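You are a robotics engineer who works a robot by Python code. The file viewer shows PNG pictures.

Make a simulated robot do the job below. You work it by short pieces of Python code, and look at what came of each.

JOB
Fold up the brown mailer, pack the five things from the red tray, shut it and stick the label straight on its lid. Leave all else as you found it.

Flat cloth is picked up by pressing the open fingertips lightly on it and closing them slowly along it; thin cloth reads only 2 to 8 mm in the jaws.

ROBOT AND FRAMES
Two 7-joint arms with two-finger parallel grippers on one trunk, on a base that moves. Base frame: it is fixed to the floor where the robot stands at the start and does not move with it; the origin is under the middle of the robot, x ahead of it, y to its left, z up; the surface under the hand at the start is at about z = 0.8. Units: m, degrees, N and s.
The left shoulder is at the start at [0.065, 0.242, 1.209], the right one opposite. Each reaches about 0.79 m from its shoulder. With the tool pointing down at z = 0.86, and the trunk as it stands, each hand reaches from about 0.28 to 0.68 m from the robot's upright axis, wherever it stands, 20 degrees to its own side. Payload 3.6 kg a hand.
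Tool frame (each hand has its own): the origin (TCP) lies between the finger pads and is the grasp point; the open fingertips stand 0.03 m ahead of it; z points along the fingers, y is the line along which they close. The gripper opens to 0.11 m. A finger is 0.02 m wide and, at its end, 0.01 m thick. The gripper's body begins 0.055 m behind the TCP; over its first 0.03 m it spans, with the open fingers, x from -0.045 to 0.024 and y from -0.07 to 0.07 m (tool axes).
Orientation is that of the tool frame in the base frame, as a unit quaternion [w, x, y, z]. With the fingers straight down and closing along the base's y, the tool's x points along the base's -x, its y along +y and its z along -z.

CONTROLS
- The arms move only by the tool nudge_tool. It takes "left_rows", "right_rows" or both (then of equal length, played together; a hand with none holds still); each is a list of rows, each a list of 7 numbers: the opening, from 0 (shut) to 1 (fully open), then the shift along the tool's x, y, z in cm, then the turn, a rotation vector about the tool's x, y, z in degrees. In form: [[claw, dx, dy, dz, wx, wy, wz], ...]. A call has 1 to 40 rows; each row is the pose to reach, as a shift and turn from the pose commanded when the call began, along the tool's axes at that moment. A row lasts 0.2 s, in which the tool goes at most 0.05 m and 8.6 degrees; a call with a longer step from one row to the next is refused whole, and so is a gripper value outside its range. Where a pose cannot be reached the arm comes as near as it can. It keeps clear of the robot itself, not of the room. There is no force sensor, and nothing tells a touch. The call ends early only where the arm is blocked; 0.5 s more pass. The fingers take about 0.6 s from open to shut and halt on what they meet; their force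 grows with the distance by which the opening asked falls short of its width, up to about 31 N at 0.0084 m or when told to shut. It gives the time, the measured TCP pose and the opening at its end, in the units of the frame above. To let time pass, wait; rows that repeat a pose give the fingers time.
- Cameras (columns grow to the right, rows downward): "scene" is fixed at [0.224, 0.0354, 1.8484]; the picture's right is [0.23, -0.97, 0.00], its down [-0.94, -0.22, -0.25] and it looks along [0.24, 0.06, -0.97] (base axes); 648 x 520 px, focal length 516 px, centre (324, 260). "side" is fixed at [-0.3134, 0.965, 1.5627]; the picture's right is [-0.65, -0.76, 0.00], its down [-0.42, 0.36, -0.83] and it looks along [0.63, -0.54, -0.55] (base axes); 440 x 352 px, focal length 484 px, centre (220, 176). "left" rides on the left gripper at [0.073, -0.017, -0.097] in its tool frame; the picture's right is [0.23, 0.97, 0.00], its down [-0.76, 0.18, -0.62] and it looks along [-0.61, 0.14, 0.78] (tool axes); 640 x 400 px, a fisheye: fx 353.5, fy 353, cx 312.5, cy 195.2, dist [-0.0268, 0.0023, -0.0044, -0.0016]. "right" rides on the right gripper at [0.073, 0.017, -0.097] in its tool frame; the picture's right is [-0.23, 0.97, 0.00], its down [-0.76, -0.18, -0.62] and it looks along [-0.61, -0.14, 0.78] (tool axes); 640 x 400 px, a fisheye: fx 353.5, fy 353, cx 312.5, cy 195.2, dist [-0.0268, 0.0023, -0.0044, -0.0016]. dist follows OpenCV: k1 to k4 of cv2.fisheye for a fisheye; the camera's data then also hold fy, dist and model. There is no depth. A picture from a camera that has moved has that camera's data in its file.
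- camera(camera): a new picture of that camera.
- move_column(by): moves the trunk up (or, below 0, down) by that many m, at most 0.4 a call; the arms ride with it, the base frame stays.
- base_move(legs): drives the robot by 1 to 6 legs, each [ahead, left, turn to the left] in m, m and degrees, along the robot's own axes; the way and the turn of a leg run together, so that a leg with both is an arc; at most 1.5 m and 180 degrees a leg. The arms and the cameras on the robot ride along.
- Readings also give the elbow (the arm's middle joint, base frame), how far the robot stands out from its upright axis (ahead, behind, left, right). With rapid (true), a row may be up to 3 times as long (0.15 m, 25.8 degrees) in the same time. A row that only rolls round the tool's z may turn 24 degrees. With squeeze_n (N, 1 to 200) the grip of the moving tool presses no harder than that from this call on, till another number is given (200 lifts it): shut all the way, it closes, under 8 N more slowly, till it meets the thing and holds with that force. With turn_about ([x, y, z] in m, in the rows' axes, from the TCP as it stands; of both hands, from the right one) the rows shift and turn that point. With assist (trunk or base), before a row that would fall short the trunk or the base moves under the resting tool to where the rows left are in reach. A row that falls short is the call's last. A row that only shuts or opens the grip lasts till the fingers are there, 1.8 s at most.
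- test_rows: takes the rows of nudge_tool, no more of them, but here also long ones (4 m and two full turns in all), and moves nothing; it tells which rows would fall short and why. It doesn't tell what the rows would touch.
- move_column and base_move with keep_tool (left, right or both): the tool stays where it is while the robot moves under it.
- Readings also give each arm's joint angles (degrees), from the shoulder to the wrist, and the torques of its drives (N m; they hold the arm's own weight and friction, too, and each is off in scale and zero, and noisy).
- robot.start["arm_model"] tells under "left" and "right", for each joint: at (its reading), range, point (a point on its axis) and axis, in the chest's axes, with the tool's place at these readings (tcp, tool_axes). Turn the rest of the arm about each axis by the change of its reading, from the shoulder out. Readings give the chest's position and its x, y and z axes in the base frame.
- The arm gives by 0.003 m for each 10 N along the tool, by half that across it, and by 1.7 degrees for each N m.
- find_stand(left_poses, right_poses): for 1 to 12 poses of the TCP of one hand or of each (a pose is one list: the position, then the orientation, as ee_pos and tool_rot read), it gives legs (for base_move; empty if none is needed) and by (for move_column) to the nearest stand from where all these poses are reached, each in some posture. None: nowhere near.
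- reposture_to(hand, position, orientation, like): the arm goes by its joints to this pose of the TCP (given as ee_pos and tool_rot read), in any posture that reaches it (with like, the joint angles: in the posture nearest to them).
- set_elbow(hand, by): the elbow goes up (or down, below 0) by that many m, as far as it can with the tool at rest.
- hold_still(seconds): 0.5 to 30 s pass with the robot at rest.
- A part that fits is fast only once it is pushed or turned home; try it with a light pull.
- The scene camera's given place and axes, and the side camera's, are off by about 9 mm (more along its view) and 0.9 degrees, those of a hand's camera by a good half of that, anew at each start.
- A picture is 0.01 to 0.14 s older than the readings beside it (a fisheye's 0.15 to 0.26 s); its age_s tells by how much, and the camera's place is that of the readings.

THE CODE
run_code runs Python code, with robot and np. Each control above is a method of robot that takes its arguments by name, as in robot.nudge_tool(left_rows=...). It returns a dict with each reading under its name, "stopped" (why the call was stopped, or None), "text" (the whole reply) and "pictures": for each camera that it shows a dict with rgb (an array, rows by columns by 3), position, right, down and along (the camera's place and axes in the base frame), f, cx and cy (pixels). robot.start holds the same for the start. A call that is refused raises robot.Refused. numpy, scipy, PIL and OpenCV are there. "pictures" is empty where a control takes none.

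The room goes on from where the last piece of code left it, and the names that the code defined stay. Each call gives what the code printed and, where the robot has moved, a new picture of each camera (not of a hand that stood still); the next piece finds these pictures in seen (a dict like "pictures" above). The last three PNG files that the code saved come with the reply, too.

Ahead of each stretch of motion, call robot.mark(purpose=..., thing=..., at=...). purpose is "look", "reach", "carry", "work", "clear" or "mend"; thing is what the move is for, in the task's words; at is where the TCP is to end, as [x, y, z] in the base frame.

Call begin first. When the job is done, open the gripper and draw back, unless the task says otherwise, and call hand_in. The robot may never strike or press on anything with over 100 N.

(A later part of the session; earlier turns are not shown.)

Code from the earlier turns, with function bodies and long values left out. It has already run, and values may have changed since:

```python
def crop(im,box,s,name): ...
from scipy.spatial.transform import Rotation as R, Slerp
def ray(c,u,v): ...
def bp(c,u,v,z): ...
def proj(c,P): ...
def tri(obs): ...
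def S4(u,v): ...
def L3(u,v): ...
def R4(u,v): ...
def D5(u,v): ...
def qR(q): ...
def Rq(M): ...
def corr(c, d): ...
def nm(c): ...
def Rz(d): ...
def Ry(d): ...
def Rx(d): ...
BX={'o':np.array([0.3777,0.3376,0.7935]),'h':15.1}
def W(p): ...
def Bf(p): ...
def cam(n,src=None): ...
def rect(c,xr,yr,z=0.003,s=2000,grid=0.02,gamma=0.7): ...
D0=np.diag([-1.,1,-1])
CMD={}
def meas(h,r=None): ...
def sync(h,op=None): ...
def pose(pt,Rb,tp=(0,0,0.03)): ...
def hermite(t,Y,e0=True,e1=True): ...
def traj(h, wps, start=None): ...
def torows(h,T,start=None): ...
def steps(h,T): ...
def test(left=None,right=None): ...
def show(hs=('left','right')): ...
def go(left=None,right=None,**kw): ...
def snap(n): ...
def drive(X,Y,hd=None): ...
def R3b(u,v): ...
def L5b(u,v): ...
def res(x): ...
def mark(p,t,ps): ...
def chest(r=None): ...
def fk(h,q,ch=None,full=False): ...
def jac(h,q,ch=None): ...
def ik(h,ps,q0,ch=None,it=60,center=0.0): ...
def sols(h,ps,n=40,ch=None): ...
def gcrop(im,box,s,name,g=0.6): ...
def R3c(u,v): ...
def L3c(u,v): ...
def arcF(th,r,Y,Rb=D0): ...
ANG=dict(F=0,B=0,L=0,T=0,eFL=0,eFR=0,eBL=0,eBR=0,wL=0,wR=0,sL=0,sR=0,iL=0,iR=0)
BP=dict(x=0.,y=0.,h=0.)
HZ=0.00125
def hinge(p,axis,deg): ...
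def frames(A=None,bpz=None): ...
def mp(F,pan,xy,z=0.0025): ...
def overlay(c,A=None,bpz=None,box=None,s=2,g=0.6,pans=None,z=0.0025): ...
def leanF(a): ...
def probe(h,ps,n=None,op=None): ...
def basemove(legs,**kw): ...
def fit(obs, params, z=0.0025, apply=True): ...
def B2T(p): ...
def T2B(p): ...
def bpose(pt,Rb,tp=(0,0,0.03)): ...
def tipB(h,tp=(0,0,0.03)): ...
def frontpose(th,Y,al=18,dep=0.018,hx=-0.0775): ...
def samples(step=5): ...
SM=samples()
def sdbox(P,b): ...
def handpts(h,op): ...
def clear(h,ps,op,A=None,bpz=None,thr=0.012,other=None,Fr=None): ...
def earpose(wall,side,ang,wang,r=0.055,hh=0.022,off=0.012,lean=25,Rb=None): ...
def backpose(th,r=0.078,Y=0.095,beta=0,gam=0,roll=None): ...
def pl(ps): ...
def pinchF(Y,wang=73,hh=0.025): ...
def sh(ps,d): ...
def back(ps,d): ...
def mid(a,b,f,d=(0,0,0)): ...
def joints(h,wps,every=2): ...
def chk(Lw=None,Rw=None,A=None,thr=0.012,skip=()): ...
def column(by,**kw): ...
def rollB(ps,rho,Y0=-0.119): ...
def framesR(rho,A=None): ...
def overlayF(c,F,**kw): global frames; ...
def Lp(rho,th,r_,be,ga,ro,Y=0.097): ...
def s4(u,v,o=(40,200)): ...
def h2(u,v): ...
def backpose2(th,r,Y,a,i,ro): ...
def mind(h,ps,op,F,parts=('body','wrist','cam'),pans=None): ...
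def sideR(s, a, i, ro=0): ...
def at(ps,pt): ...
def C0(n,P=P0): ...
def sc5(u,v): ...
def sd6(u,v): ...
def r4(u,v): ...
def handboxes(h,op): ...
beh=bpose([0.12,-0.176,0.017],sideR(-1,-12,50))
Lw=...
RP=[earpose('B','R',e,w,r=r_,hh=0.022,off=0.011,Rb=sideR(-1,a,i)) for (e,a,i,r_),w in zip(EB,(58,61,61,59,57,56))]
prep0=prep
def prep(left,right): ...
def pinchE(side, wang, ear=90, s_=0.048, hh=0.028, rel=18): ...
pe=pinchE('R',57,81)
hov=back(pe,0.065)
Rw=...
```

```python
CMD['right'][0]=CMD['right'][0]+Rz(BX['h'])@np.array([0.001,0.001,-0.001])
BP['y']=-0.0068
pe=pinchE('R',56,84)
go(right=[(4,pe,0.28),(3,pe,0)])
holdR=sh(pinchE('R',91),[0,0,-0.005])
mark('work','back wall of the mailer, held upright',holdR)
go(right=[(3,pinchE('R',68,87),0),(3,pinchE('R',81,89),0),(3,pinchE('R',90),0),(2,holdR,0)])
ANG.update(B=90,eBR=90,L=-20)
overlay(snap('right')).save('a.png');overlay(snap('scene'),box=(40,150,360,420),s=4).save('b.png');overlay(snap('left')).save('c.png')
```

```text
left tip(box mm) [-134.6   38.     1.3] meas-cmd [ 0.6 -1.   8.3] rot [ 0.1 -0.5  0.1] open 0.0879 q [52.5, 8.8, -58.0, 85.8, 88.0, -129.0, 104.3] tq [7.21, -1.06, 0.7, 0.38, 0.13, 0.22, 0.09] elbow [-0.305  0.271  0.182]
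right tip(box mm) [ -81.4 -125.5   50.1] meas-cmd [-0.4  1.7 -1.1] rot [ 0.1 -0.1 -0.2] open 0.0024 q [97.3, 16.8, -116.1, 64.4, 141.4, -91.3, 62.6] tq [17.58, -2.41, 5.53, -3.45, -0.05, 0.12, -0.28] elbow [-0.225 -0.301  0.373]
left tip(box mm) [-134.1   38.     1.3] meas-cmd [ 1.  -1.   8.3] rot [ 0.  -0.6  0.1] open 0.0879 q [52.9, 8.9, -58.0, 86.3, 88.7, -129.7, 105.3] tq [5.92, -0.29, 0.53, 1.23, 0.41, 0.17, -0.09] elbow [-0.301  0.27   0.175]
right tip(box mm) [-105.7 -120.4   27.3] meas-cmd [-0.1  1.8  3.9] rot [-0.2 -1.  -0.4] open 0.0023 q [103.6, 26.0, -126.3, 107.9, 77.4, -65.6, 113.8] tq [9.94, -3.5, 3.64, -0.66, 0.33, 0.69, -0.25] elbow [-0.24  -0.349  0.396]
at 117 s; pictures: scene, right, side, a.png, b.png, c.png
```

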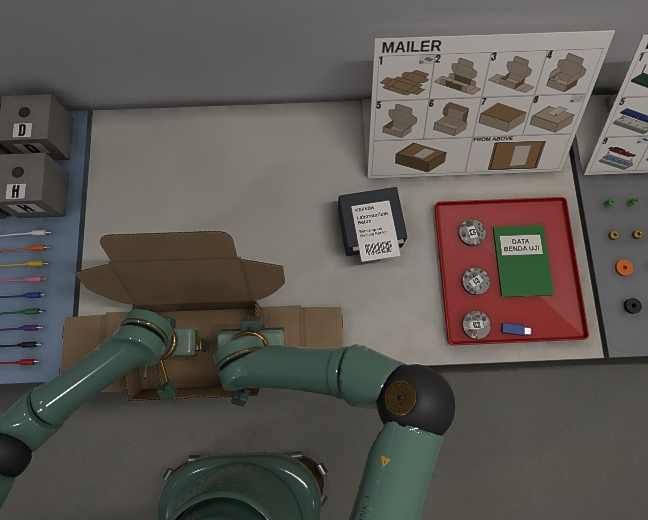

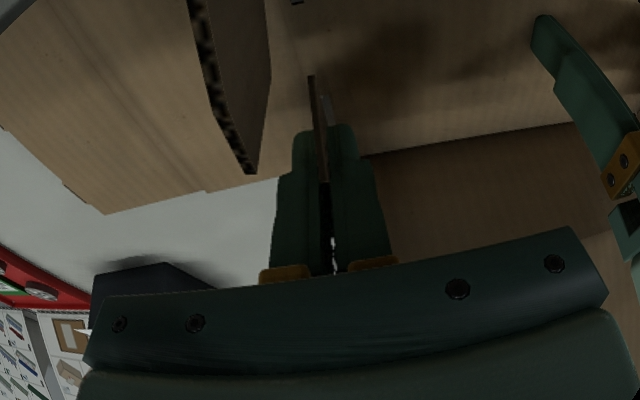

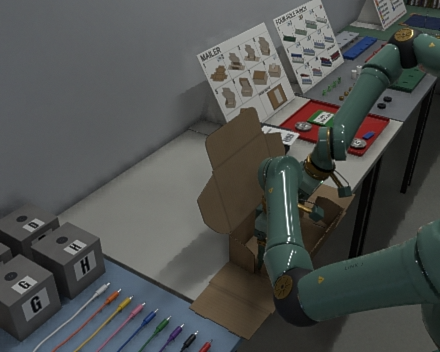

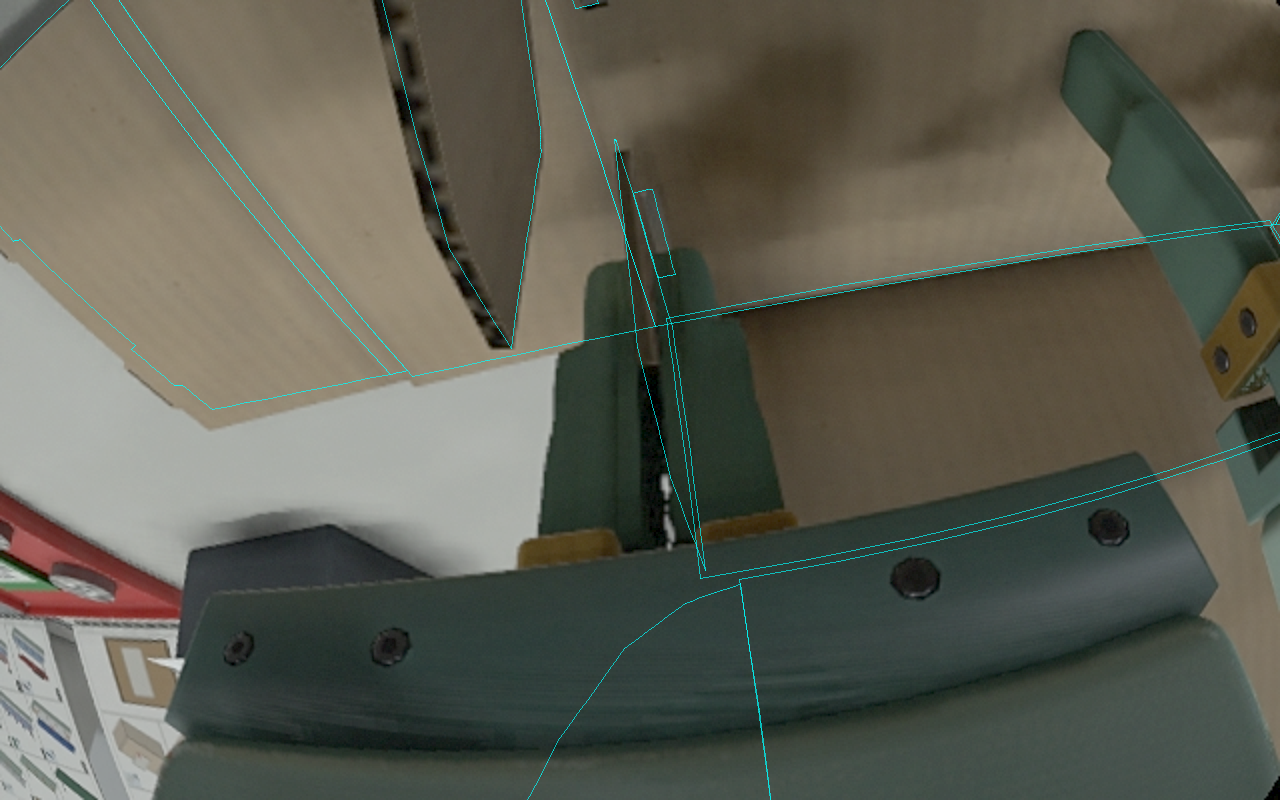

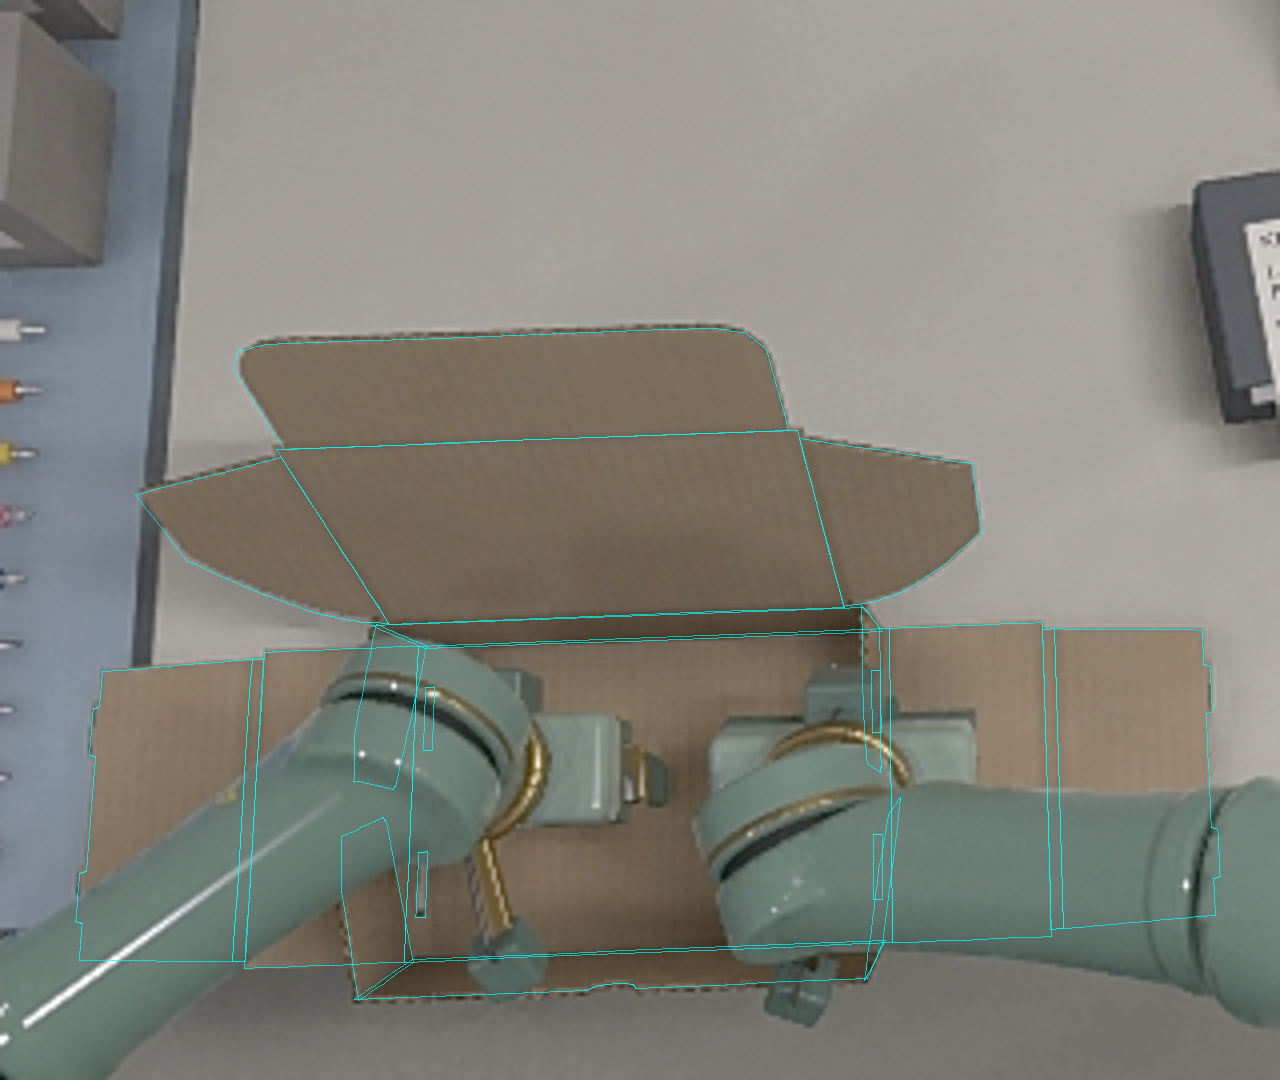

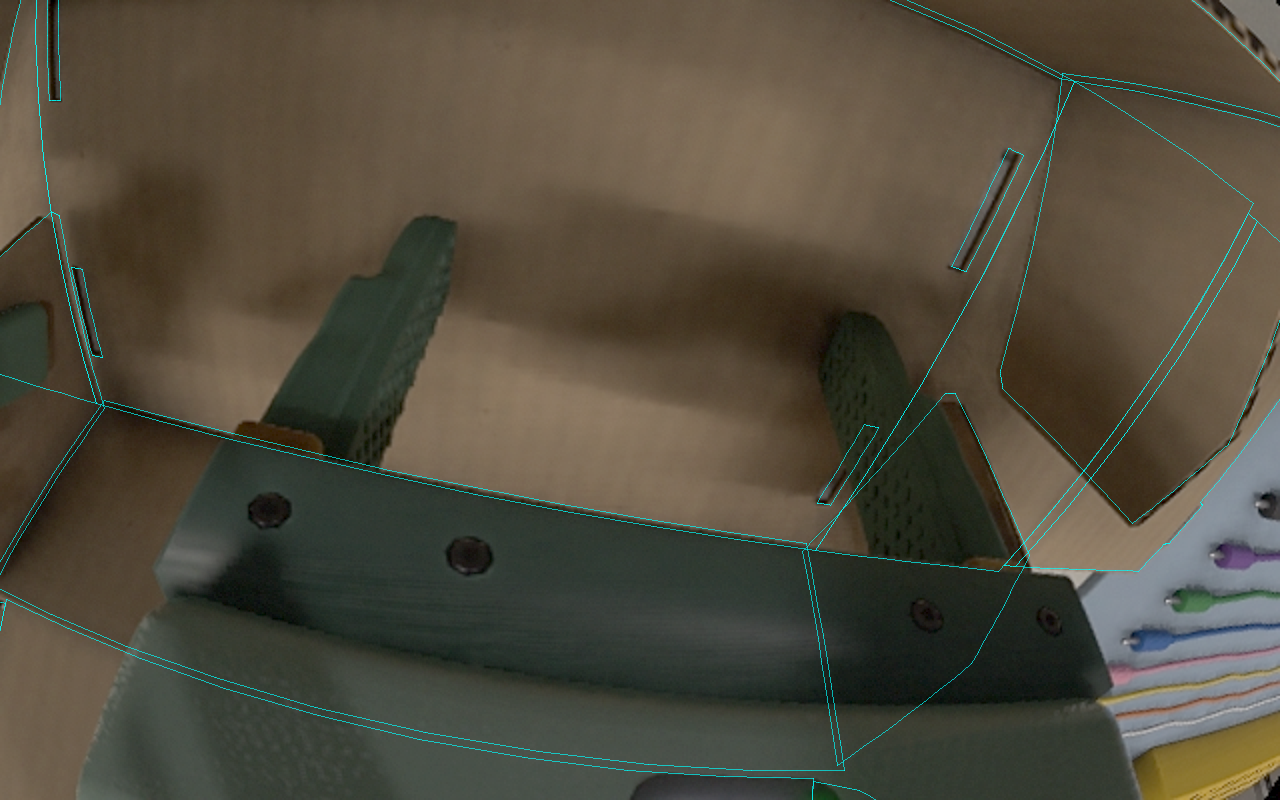

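```python
def touch(h,ps,op,F,pans,dirB,parts=None,gap=0.0):
    # slide the pose along -dirB from afar until the hand just touches the panels
    d=Rz(BX['h']+BP['h'])@np.array(dirB,float);B=handboxes(h,op);Pw=np.concatenate([W((SM[k]@F[k].T)[:,:3]) for k in pans])
    def f(s_):
        P=(Pw-ps[0]-d*s_)@ps[1];return min(sdbox(P,b).min() for n,b in B.items() if parts is None or n in parts)-HZ-gap
    s_=0.08
    for _ in range(60):
        e=f(s_)
        if e<2e-4 or s_<-0.05: break
        s_-=e
    return (ps[0]+d*s_,ps[1])
def liftpose(side,sig,rho,X,a,i,op,gap=0.0):
    s=1 if side=='L' else -1;h='left' if side=='L' else 'right';t=np.radians(sig)
    p=np.array([X,s*(0.119+rho*np.cos(t)),HZ+rho*np.sin(t)]);out=[0,s*np.sin(t),-np.cos(t)]
    ps=bpose(p,sideR(s,a,i),(0,-s*op*0.055,0.03))
    return touch(h,ps,op,frames({'s'+side:sig,'i'+side:0}),['s'+side,'p'+side,'i'+side],out,gap=gap)
def rollpose(side,lam,o,zA,uA=-0.002,X=-0.012,a=0):
    s=1 if side=='L' else -1
    return bpose([X,s*(0.119-uA),zA],sideR(s,a,90-lam),(0,s*o/2,0.03))
def phi_of(side,ps,op,sig=90):
    h='left' if side=='L' else 'right';B=handboxes(h,op)
    for ph in np.arange(180,-1,-2.):
        F=frames({'s'+side:sig,'i'+side:ph});P=(W((SM['i'+side]@F['i'+side].T)[:,:3])-ps[0])@ps[1]
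        if min(sdbox(P,b).min() for b in B.values())<HZ: return ph
LIFT=[(0,0.058,-0.060,-66,24,0),(14,0.058,-0.060,-64,24,0),(30,0.06,-0.055,-58,23,0),(48,0.07,-0.045,-44,22,0.12),(66,0.092,-0.032,-28,22,0.35),(86,0.116,-0.02,-12,23,0.6)]
ROLL=[(62,0.068,0.052,-4),(42,0.066,0.052,0),(22,0.058,0.05,0),(8,0.045,0.04,0),(2,0.028,0.028,0)]
LPs=[liftpose('L',*b) for b in LIFT];RPs=[rollpose('L',l,o,z,a=a) for l,o,z,a in ROLL]
for b,ps in zip(LIFT,LPs): print(b,np.round(T2B(Bf(ps[0]+ps[1][:,2]*.03))*1000),clear('left',ps,b[5],dict(sL=b[0],eFL=88,eBL=88),other=CMD['right'],thr=0.01))
for b,ps in zip(ROLL,RPs):
    ph=phi_of('L',ps,b[1]/0.11);print(b,ph,clear('left',ps,b[1]/0.11,dict(sL=90,iL=ph,eFL=90,eBL=90),other=CMD['right'],thr=0.006))
L0=CMD['left'][:2];und=sh(LPs[0],[0,0,-0.008]);pre=back(und,0.035)
Lw=[(4,sh(L0,[0,0,0.075]),0.6),(4,at(mid(L0,pre,0.25),[-0.035,0.12,0.125]),0.3),(6,at(mid(L0,pre,0.65),[-0.11,0.19,0.075]),0),(6,pre,0),(3,und,0)]
chk(Lw);test(Lw+[(2,p,b[5]) for p,b in zip(LPs,LIFT)]+[(3,p,b[1]/0.11) for p,b in zip(RPs,ROLL)])
```

```text
(0, 0.058, -0.06, -66, 24, 0) [-60. 177. -30.] ['f-tip/sL:8', 'f-/sL:0', 'f-tip/pL:9', 'f-/pL:2', 'f-/iL:6', 'table:-2']
(14, 0.058, -0.06, -64, 24, 0) [-60. 181. -10.] ['f-tip/sL:6', 'f-/sL:0', 'f-tip/pL:8', 'f-/pL:2', 'f-tip/iL:9', 'f-/iL:2', 'table:-1']
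(30, 0.06, -0.055, -58, 23, 0) [-55. 183.  11.] ['f-tip/sL:7', 'f-/sL:0', 'f-tip/pL:9', 'f-/pL:2', 'f-/iL:3', 'table:2']
(48, 0.07, -0.045, -44, 22, 0.12) [-47. 177.  38.] ['f-tip/sL:0', 'f-tip/pL:1', 'f-/pL:9', 'f-tip/iL:3', 'f-/iL:1', 'body/iL:7']
(66, 0.092, -0.032, -28, 22, 0.35) [-35. 174.  63.] ['f-tip/pL:9', 'f-tip/iL:0']
(86, 0.116, -0.02, -12, 23, 0.6) [-23. 147.  86.] ['f-tip/iL:0']
(62, 0.068, 0.052, -4) 46.0 ['f+tip/eFL:4', 'f+tip/sL:0', 'f-tip/iL:-1']
(42, 0.066, 0.052, 0) 74.0 ['f+tip/eFL:4', 'f+tip/sL:1', 'f-tip/iL:-1']
(22, 0.058, 0.05, 0) 102.0 ['f+tip/eFL:4', 'f+tip/sL:1', 'f-tip/iL:-1']
(8, 0.045, 0.04, 0) 134.0 ['f+tip/eFL:4', 'f+tip/sL:1', 'f+/sL:5', 'f-tip/iL:-0']
(2, 0.028, 0.028, 0) 158.0 ['f+tip/eFL:4', 'f+/eFL:5', 'f+tip/sL:1', 'f+/sL:2', 'f+/pL:3', 'f-tip/iL:-1']
1 left ['f+tip/base:-1', 'f-tip/base:-1', 'table:2', 'hand:29']
2 left ['hand:29']
3 left ['hand:29']
4 left ['hand:29']
19 left ['f-tip/sL:9', 'f-tip/pL:12']
22 left ['f-/sL:8', 'f-/pL:10', 'f-/iL:11', 'table:4']
23 left ['f-/sL:7', 'f-/pL:9', 'f-/iL:10', 'table:-2']
left rows 51 max step [0.032 7.784]
left hand would fall short: row 10, 11, 12, 13, 34, 35, 36, 37, 38, 39, 40 (row 10: joint 4 at its end (1 is at the shoulder); short by 0.03 m and 8.0 degrees; another posture of the arm reaches the last pose; with assist the robot looks for a place from which the rows are in reach)
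at 117 s; pictures: scene, side
```

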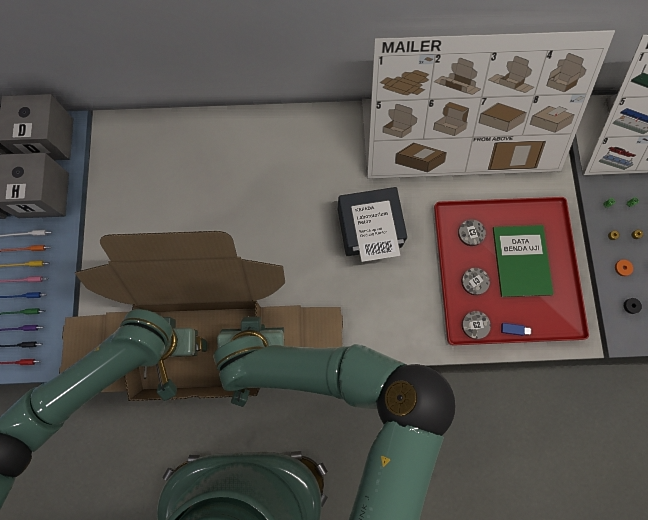

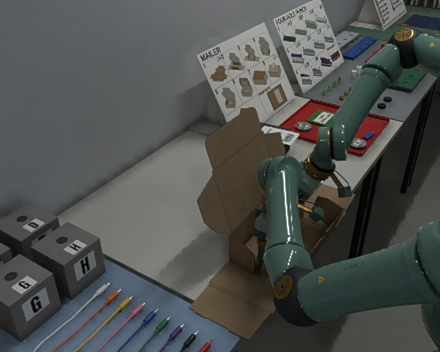

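```python
LIFT=[(0,0.058,-0.068,-66,24,0),(14,0.058,-0.068,-64,24,0),(30,0.06,-0.062,-58,23,0),(48,0.07,-0.047,-44,22,0.12),(66,0.092,-0.032,-28,22,0.35),(86,0.116,-0.02,-12,23,0.6)]
LPs=[liftpose('L',*b) for b in LIFT];und=sh(LPs[0],[0,0,-0.008]);pre=back(und,0.03)
Lw=[(4,sh(L0,[0,0.005,0.075]),0.6),(4,at(mid(L0,pre,0.2),[-0.01,0.13,0.11]),0.3),(5,at(mid(L0,pre,0.5),[-0.05,0.205,0.05]),0),(4,at(mid(L0,pre,0.8),[-0.10,0.2,0.018]),0),(3,pre,0),(3,und,0)]
full=Lw+[(2,p,b[5]) for p,b in zip(LPs,LIFT)]+[(3,p,b[1]/0.11) for p,b in zip(RPs,ROLL)]
chk(Lw);joints('left',full,2);test(full)
```

```text
1 left ['f+tip/base:-0', 'f-tip/base:-0', 'table:2', 'hand:30']
2 left ['hand:31']
3 left ['hand:32']
4 left ['hand:34']
19 left ['f-tip/sL:11']
20 left ['f-tip/sL:8', 'f-tip/pL:11']
21 left ['f-tip/sL:9', 'f-tip/pL:11']
22 left ['f-tip/sL:8', 'f-/sL:10', 'f-tip/pL:10', 'table:11']
23 left ['f-tip/sL:7', 'f-/sL:4', 'f-tip/pL:9', 'f-/pL:7', 'f-/iL:10', 'table:6']
left 0 [  56.   11.  -63.   86.   91. -125.  105.] 0.0 [-0.29  0.28  0.19]
left 2 [  68.   15.  -72.   91.  103. -122.  111.] 0.0 [-0.26  0.3   0.24]
left 4 [  77.   20.  -79.   96.  108. -115.  113.] 0.0 [-0.25  0.33  0.28]
left 6 [  79.   34.  -79.  110.  104. -105.  114.] 0.0 [-0.27  0.4   0.3 ]
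left 8 [ 74.  47. -76. 120.  95. -94. 114.] 0.0 [-0.32  0.45  0.3 ]
left 10 [ 61.  58. -70. 127.  81. -79. 112.] 0.0 [-0.38  0.5   0.28]
left 12 [ 44.  66. -65. 131.  61. -61. 114.] 0.0 [-0.43  0.52  0.28]
left 14 [ 22.  69. -55. 136.  32. -48. 129.] 0.0 [-0.49  0.53  0.26]
left 16 [ -6.  61. -37. 135.   5. -40. 141.] 0.0 [-0.55  0.51  0.22]
left 18 [-23.  40. -22. 127.  -9. -25. 132.] 0.0 [-0.64  0.44  0.16]
left 20 [-22.  31. -19. 122.  -3. -20. 120.] 0.0 [-0.65  0.4   0.14]
left 22 [-19.  27. -19. 119.   4. -21. 111.] 0.0 [-0.64  0.38  0.13]
left 24 [-20.  26. -17. 120.  10. -22. 105.] 0.0 [-0.64  0.37  0.13]
left 26 [-20.  28. -16. 124.  18. -25. 100.] 0.0 [-0.64  0.38  0.13]
left 28 [-17.  36. -17. 125.  28. -24.  96.] 0.0 [-0.62  0.42  0.14]
left 30 [  0.  57. -34. 121.  46. -11.  88.] 0.0 [-0.53  0.5   0.21]
left 32 [  72.   69. -109.  114.   35.   15.  104.] 0.0 [-0.41  0.53  0.32]
left 34 [  96.   58. -130.  106.   10.   30.  126.] 0.0 [-0.35  0.5   0.36]
left 36 [  98.   50. -131.  102.    5.   31.  133.] 0.0 [-0.31  0.47  0.37]
left 38 [ 105.   43. -137.  102.    2.   29.  141.] 0.0 [-0.29  0.44  0.4 ]
left 40 [ 117.   30. -145.  105.   -1.   21.  157.] 0.0302 [-0.26  0.39  0.46]
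left 42 [ 127.   16. -145.  108.   -1.   17.  170.] 0.0999 [-0.25  0.31  0.51]
left 44 [ 133.    1. -145.  109.    9.   16.  170.] 0.1572 [-0.26  0.23  0.55]
left 46 [ 136.  -10. -145.  110.   14.   18.  170.] 0.1913 [-0.28  0.17  0.56]
left 48 [ 137.  -16. -145.  110.   16.   19.  170.] 0.2124 [-0.29  0.14  0.56]
left rows 51 max step [0.029 7.784]
every row is in reach
at 117 s; pictures: scene, side
```

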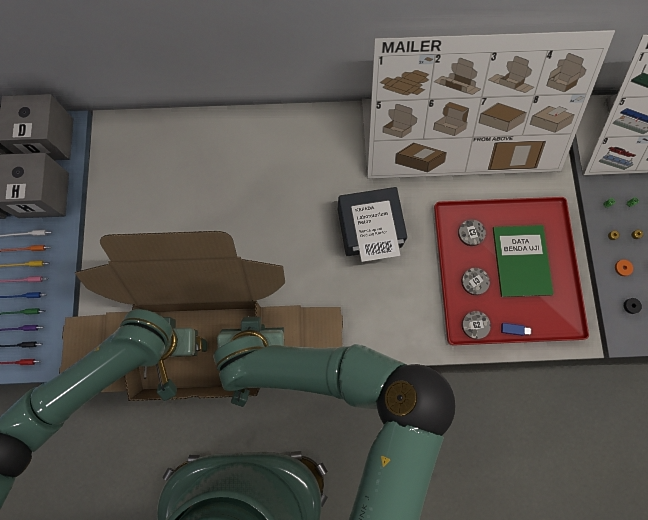

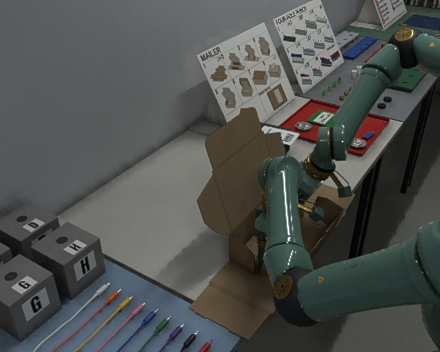

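```python
LIFT=[(0,0.056,-0.067,-62,33,0),(14,0.056,-0.067,-60,33,0),(30,0.06,-0.062,-52,31,0),(48,0.07,-0.047,-38,28,0.12),(66,0.092,-0.032,-22,25,0.35),(86,0.116,-0.02,-10,24,0.6)]
LPs=[liftpose('L',*b) for b in LIFT];und=sh(LPs[0],[0,0,-0.007]);pre=back(und,0.032)
for b,ps in zip(LIFT,LPs): print(b,np.round(T2B(Bf(ps[0]+ps[1][:,2]*.03))*1000),clear('left',ps,b[5],dict(sL=b[0],eFL=88,eBL=88),other=CMD['right'],thr=0.008))
pre=sh(pre,[-0.004,0,-0.008])
Lw=[(4,sh(L0,[0,0.005,0.075]),0.6),(4,at(mid(L0,pre,0.2),[-0.01,0.13,0.11]),0.3),(5,at(mid(L0,pre,0.5),[-0.05,0.205,0.05]),0),(4,at(mid(L0,pre,0.8),[-0.102,0.2,0.016]),0),(3,pre,0),(3,und,0)]
full=Lw+[(2,p,b[5]) for p,b in zip(LPs,LIFT)]+[(3,p,b[1]/0.11) for p,b in zip(RPs,ROLL)]
chk(Lw,thr=0.008);test(full)
mark('reach','left side wall of the mailer',und)
go(left=Lw)
overlay(snap('left')).save('a.png');overlay(snap('scene'),box=(20,220,360,440),s=4).save('b.png')
```

```text
(0, 0.056, -0.067, -62, 33, 0) [-67. 175. -32.] ['f-tip/sL:8', 'f-/sL:0', 'f-/pL:4', 'table:3']
(14, 0.056, -0.067, -60, 33, 0) [-67. 180. -12.] ['f-tip/sL:7', 'f-/sL:0', 'f-/pL:2', 'f-/iL:3', 'table:3']
(30, 0.06, -0.062, -52, 31, 0) [-62. 182.  13.] ['f-tip/sL:3', 'f-/sL:2', 'f-tip/pL:6', 'f-/pL:0', 'f-tip/iL:7', 'f-/iL:0', 'table:7']
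(48, 0.07, -0.047, -38, 28, 0.12) [-49. 179.  38.] ['f-tip/sL:0', 'f-tip/pL:2', 'f-tip/iL:3', 'f-/iL:0', 'body/iL:2']
(66, 0.092, -0.032, -22, 25, 0.35) [-35. 174.  63.] ['f-tip/iL:0']
(86, 0.116, -0.02, -10, 24, 0.6) [-22. 147.  86.] ['f-tip/iL:0']
1 left ['f+tip/base:-0', 'f-tip/base:-0', 'table:2', 'hand:30']
2 left ['hand:31']
3 left ['hand:32']
4 left ['hand:34']
22 left ['table:9']
23 left ['f-/sL:6', 'table:3']
left rows 50 max step [0.029 8.32 ]
every row is in reach
left tip(box mm) [-201.5  168.2  -37.5] meas-cmd [1.1 0.3 1.7] rot [-0.1 -0.   0. ] open 0.0002 q [-18.9, 15.9, -9.2, 120.3, 37.8, -41.2, 79.6] tq [1.98, 1.81, 1.02, 6.51, 0.21, 0.73, 0.01] elbow [-0.644  0.33   0.11 ]
right tip(box mm) [-105.5 -119.9   27. ] meas-cmd [0.1 2.3 3.6] rot [ 0.  -1.  -0.2] open 0.0023 q [103.4, 25.9, -126.3, 107.6, 77.5, -65.4, 113.6] tq [10.94, -2.69, 3.28, -1.56, 0.05, 0.72, -0.26] elbow [-0.237 -0.352  0.397]
at 123 s; pictures: scene, left, side, a.png, b.png
```

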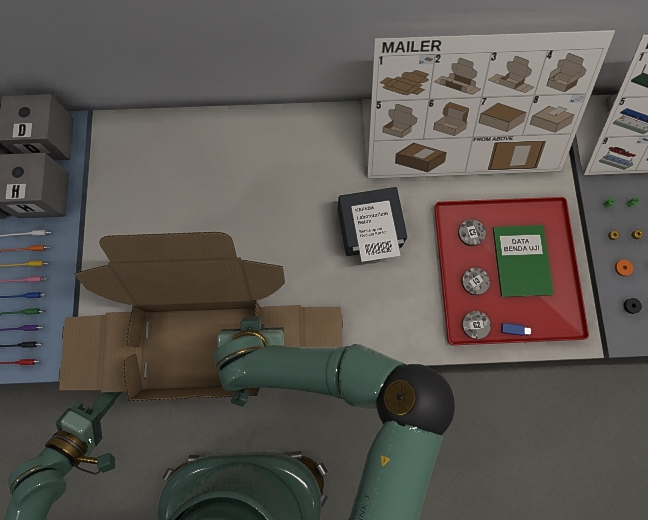

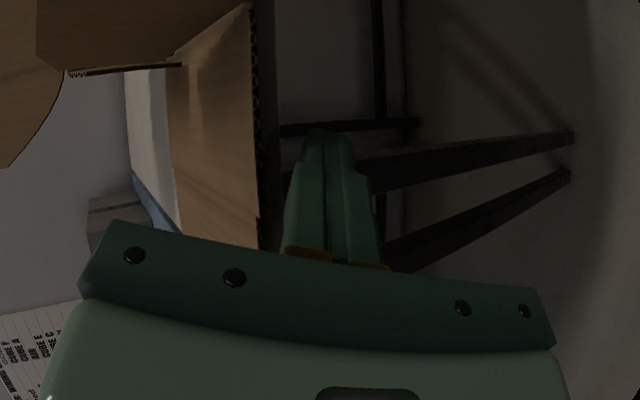

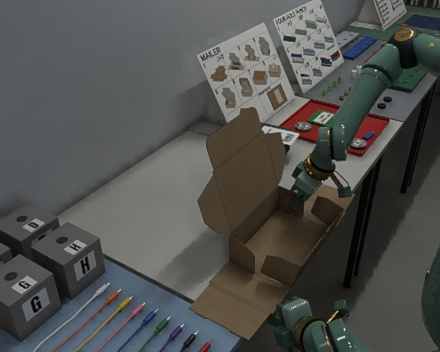

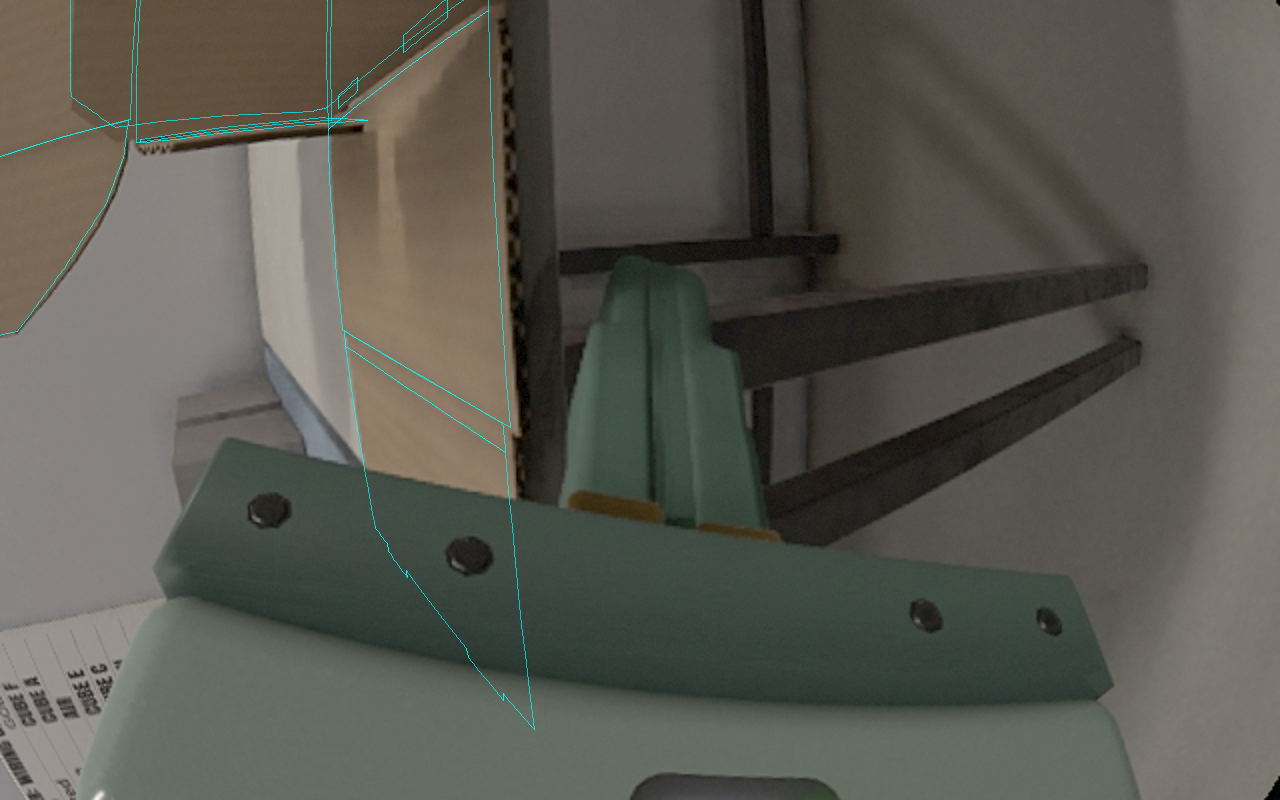

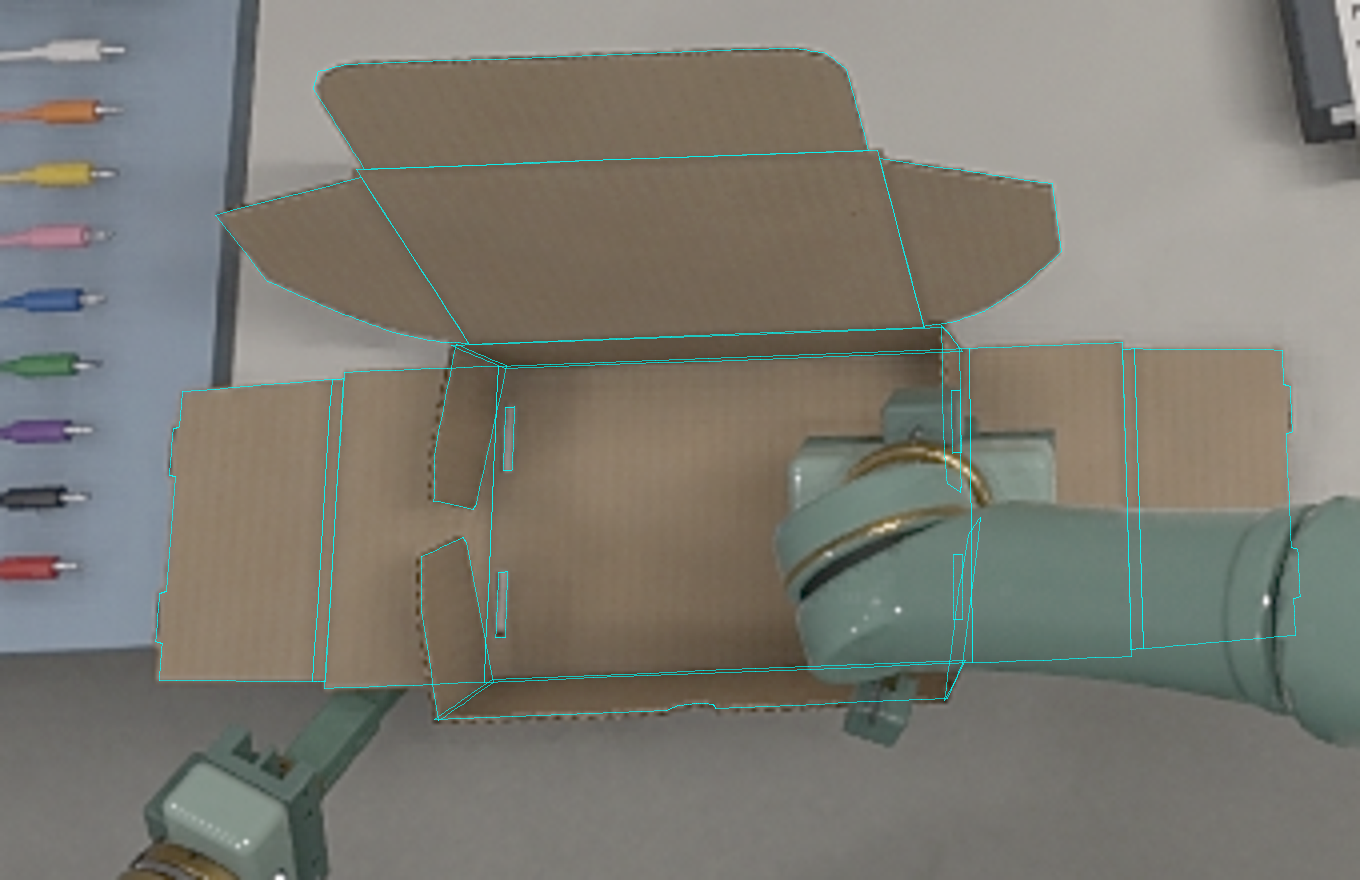

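```python
import inspect
show()
print(LIFT); print(ROLL); print(BP,ANG)
```

```text
left tip(box mm) [-201.5  168.2  -37.5] meas-cmd [1.1 0.3 1.7] rot [-0.1 -0.   0. ] open 0.0002 q [-18.9, 15.9, -9.2, 120.3, 37.8, -41.2, 79.6] tq [1.98, 1.81, 1.02, 6.51, 0.21, 0.73, 0.01] elbow [-0.644  0.33   0.11 ]
right tip(box mm) [-105.5 -119.9   27. ] meas-cmd [0.1 2.3 3.6] rot [ 0.  -1.  -0.2] open 0.0023 q [103.4, 25.9, -126.3, 107.6, 77.5, -65.4, 113.6] tq [10.94, -2.69, 3.28, -1.56, 0.05, 0.72, -0.26] elbow [-0.237 -0.352  0.397]
[(0, 0.056, -0.067, -62, 33, 0), (14, 0.056, -0.067, -60, 33, 0), (30, 0.06, -0.062, -52, 31, 0), (48, 0.07, -0.047, -38, 28, 0.12), (66, 0.092, -0.032, -22, 25, 0.35), (86, 0.116, -0.02, -10, 24, 0.6)]
[(62, 0.068, 0.052, -4), (42, 0.066, 0.052, 0), (22, 0.058, 0.05, 0), (8, 0.045, 0.04, 0), (2, 0.028, 0.028, 0)]
{'x': -0.135, 'y': -0.0068, 'h': 0.2} {'F': 77, 'B': 90, 'L': -20, 'T': 0, 'eFL': 81, 'eFR': 81, 'eBL': 80, 'eBR': 90, 'wL': 0, 'wR': 0, 'sL': 0, 'sR': 0, 'iL': 0, 'iR': 0}
at 123 s; pictures: none, as the robot has not moved
```

```python
cs=snap('scene');cd=snap('side');cl=snap('left')
overlay(cs,s=2).save('a.png');overlay(cd,s=3).save('b.png');overlay(cl,s=2).save('c.png')
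for i,(p,b) in enumerate(zip(LPs,LIFT)):
    print(b, np.round(Bf(p[0]+p[1]@[0,0,0.03])*1000,1), clear('left',p,b[5],{'sL':b[0]},thr=0.008))
for p,b in zip(RPs,ROLL):
    print(b, np.round(Bf(p[0]+p[1]@[0,0,0.03])*1000,1))
test([(2,p,b[5]) for p,b in zip(LPs,LIFT)]+[(3,p,b[1]/0.11) for p,b in zip(RPs,ROLL)])
```

```text
(0, 0.056, -0.067, -62, 33, 0) [-202.6  168.   -32.3] ['f-tip/sL:8', 'f-/sL:0', 'f-/pL:4', 'table:3']
(14, 0.056, -0.067, -60, 33, 0) [-202.6  173.1  -12.3] ['f-tip/sL:7', 'f-/sL:0', 'f-/pL:2', 'f-/iL:3', 'table:3']
(30, 0.06, -0.062, -52, 31, 0) [-197.6  174.5   12.9] ['f-tip/sL:3', 'f-/sL:2', 'f-tip/pL:6', 'f-/pL:0', 'f-tip/iL:7', 'f-/iL:0', 'table:7']
(48, 0.07, -0.047, -38, 28, 0.12) [-184.5  172.    37.8] ['f-tip/sL:0', 'f-tip/pL:2', 'f-tip/iL:3', 'f-/iL:0', 'body/iL:2']
(66, 0.092, -0.032, -22, 25, 0.35) [-170.7  167.3   63.3] ['f-tip/iL:0']
(86, 0.116, -0.02, -10, 24, 0.6) [-157.8  140.6   86.3] ['f-tip/iL:0']
(62, 0.068, 0.052, -4) [-146.3   98.2   82. ]
(42, 0.066, 0.052, 0) [-147.3   89.6   74.1]
(22, 0.058, 0.05, 0) [-147.3   87.3   60.9]
(8, 0.045, 0.04, 0) [-147.3   91.9   43.1]
(2, 0.028, 0.028, 0) [-147.4  100.2   28.5]
left rows 27 max step [0.02 8.32]
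every row is in reach
at 123 s; pictures: scene, side, a.png, b.png, c.png
```

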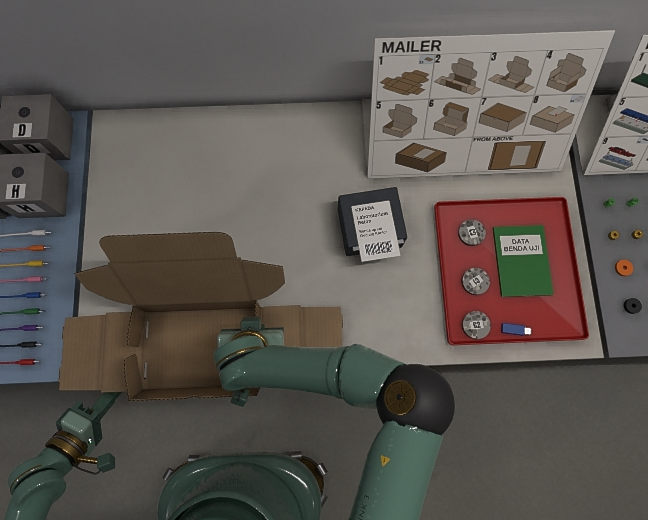

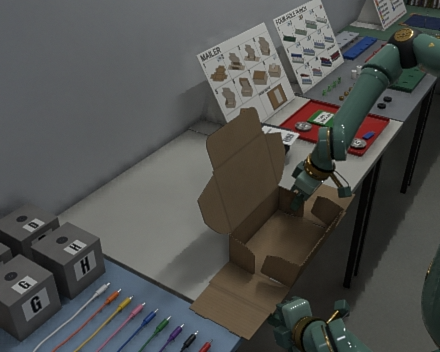

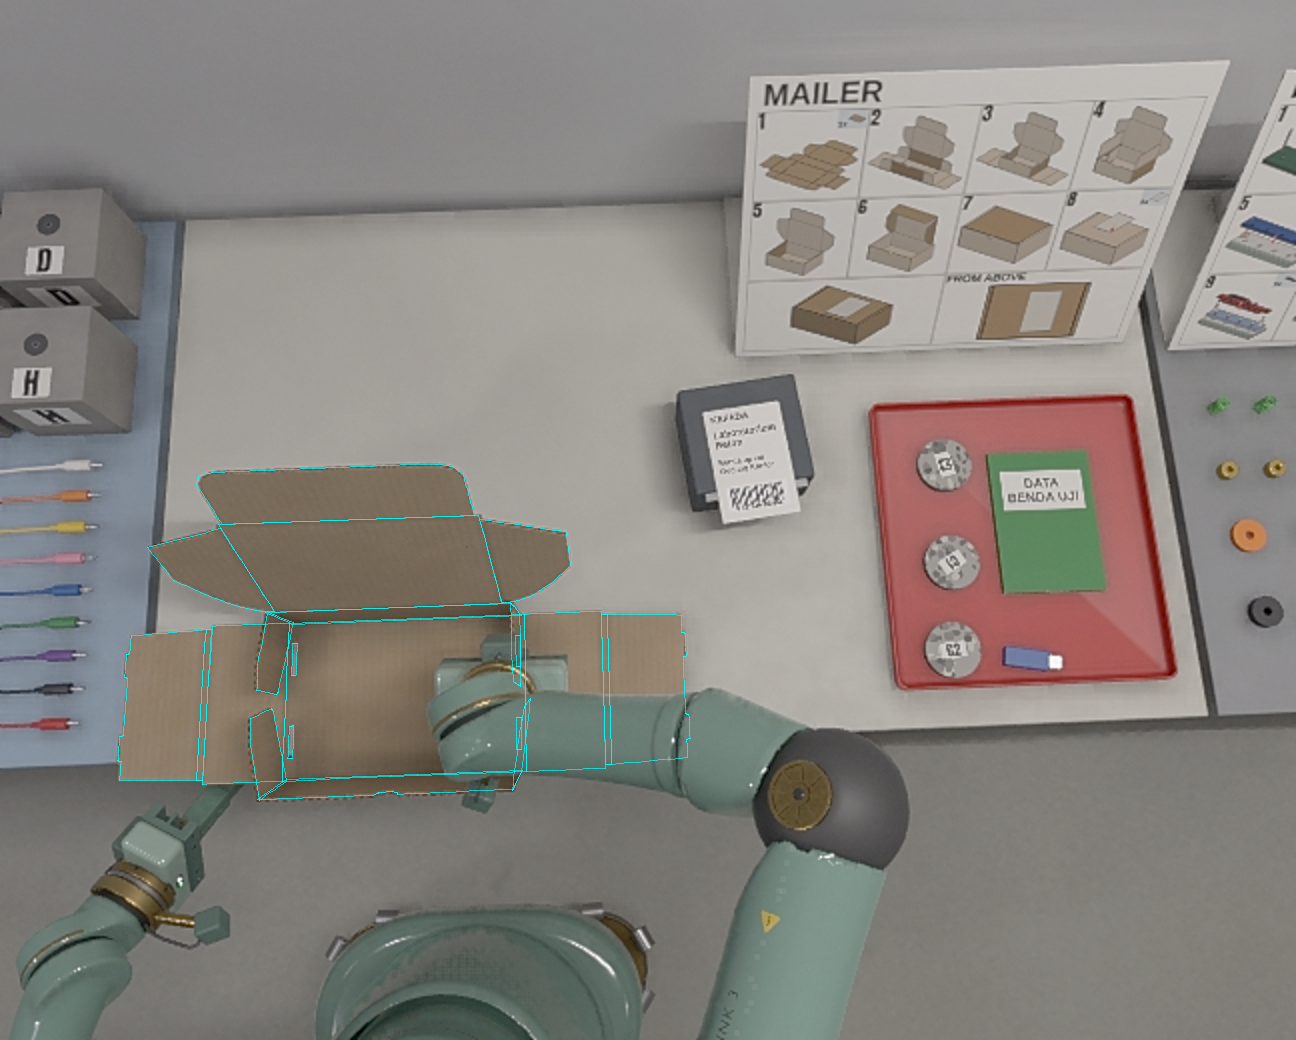

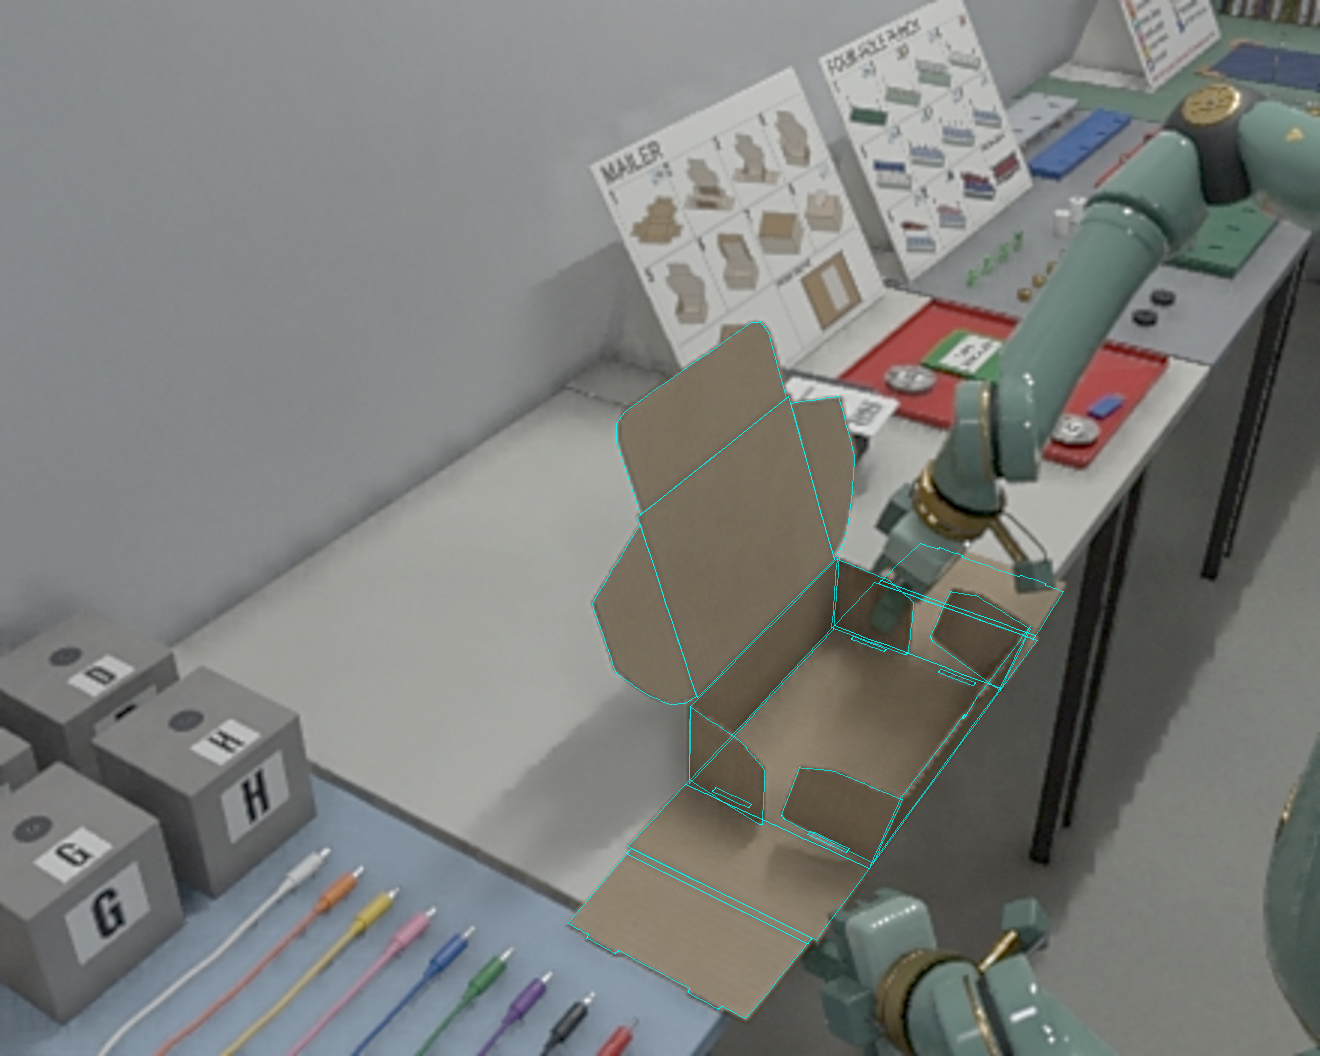

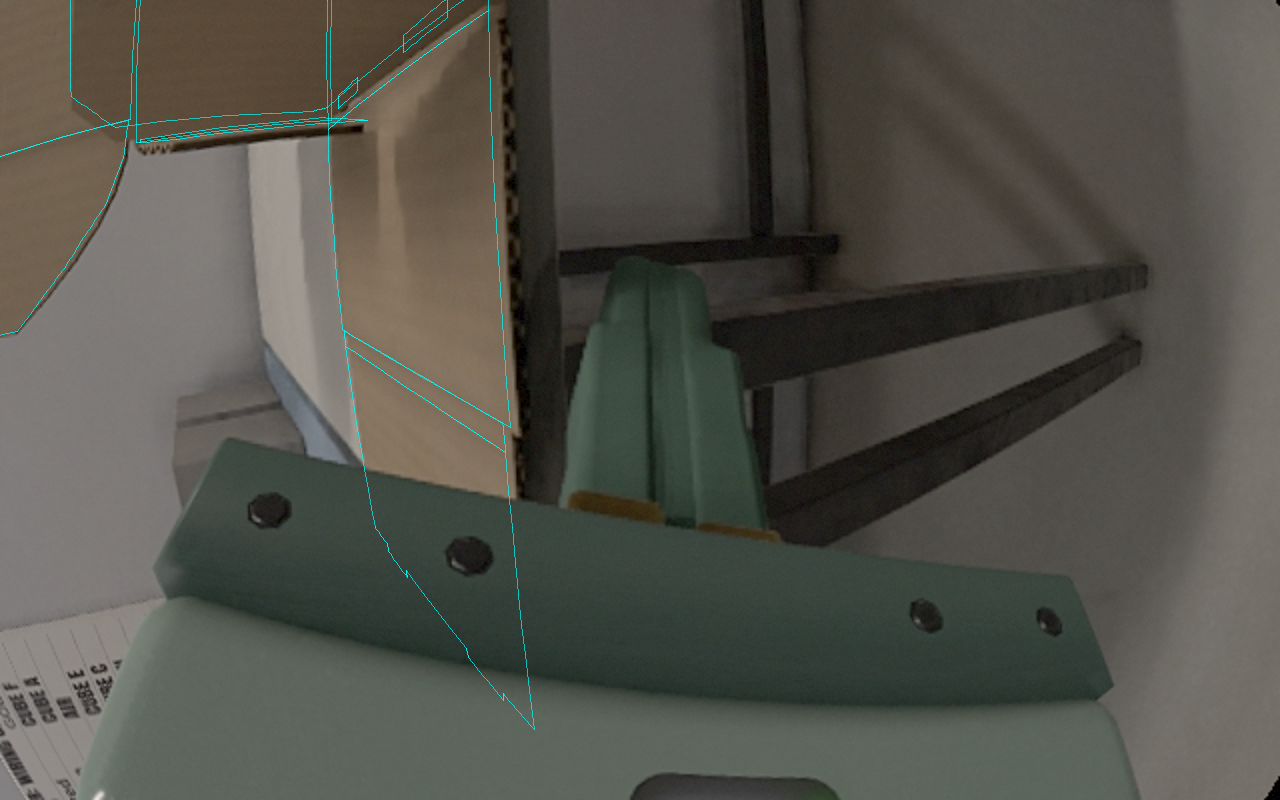

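```python
mark('work','left side wall of the mailer',LPs[-1])
r=go(left=[(2,p,b[5]) for p,b in zip(LPs,LIFT)])
cs=snap('scene');cd=snap('side');cl=snap('left')
A={'sL':86}
overlay(cs,A,box=(20,180,380,440),s=3).save('a.png');overlay(cd,A,box=(150,90,400,352),s=4).save('b.png');overlay(cl,A,s=2).save('c.png')
```

```text
left tip(box mm) [-156.4  141.7   87.7] meas-cmd [1.4 1.2 1.4] rot [ 0.  -0.5  0.1] open 0.0655 q [21.9, 46.8, -27.6, 105.4, 122.9, -65.2, 40.1] tq [9.19, 6.09, 5.35, 5.07, 0.74, 0.69, 0.06] elbow [-0.453  0.465  0.179]
right tip(box mm) [-104.8 -119.4   26.8] meas-cmd [0.8 2.8 3.4] rot [ 0.4 -1.2  0.1] open 0.0023 q [103.1, 26.1, -126.2, 107.6, 76.8, -64.9, 113.2] tq [10.37, -2.82, 2.56, -1.08, 0.46, 0.35, -0.22] elbow [-0.24  -0.353  0.394]
at 126 s; pictures: scene, left, side, a.png, b.png, c.png
```

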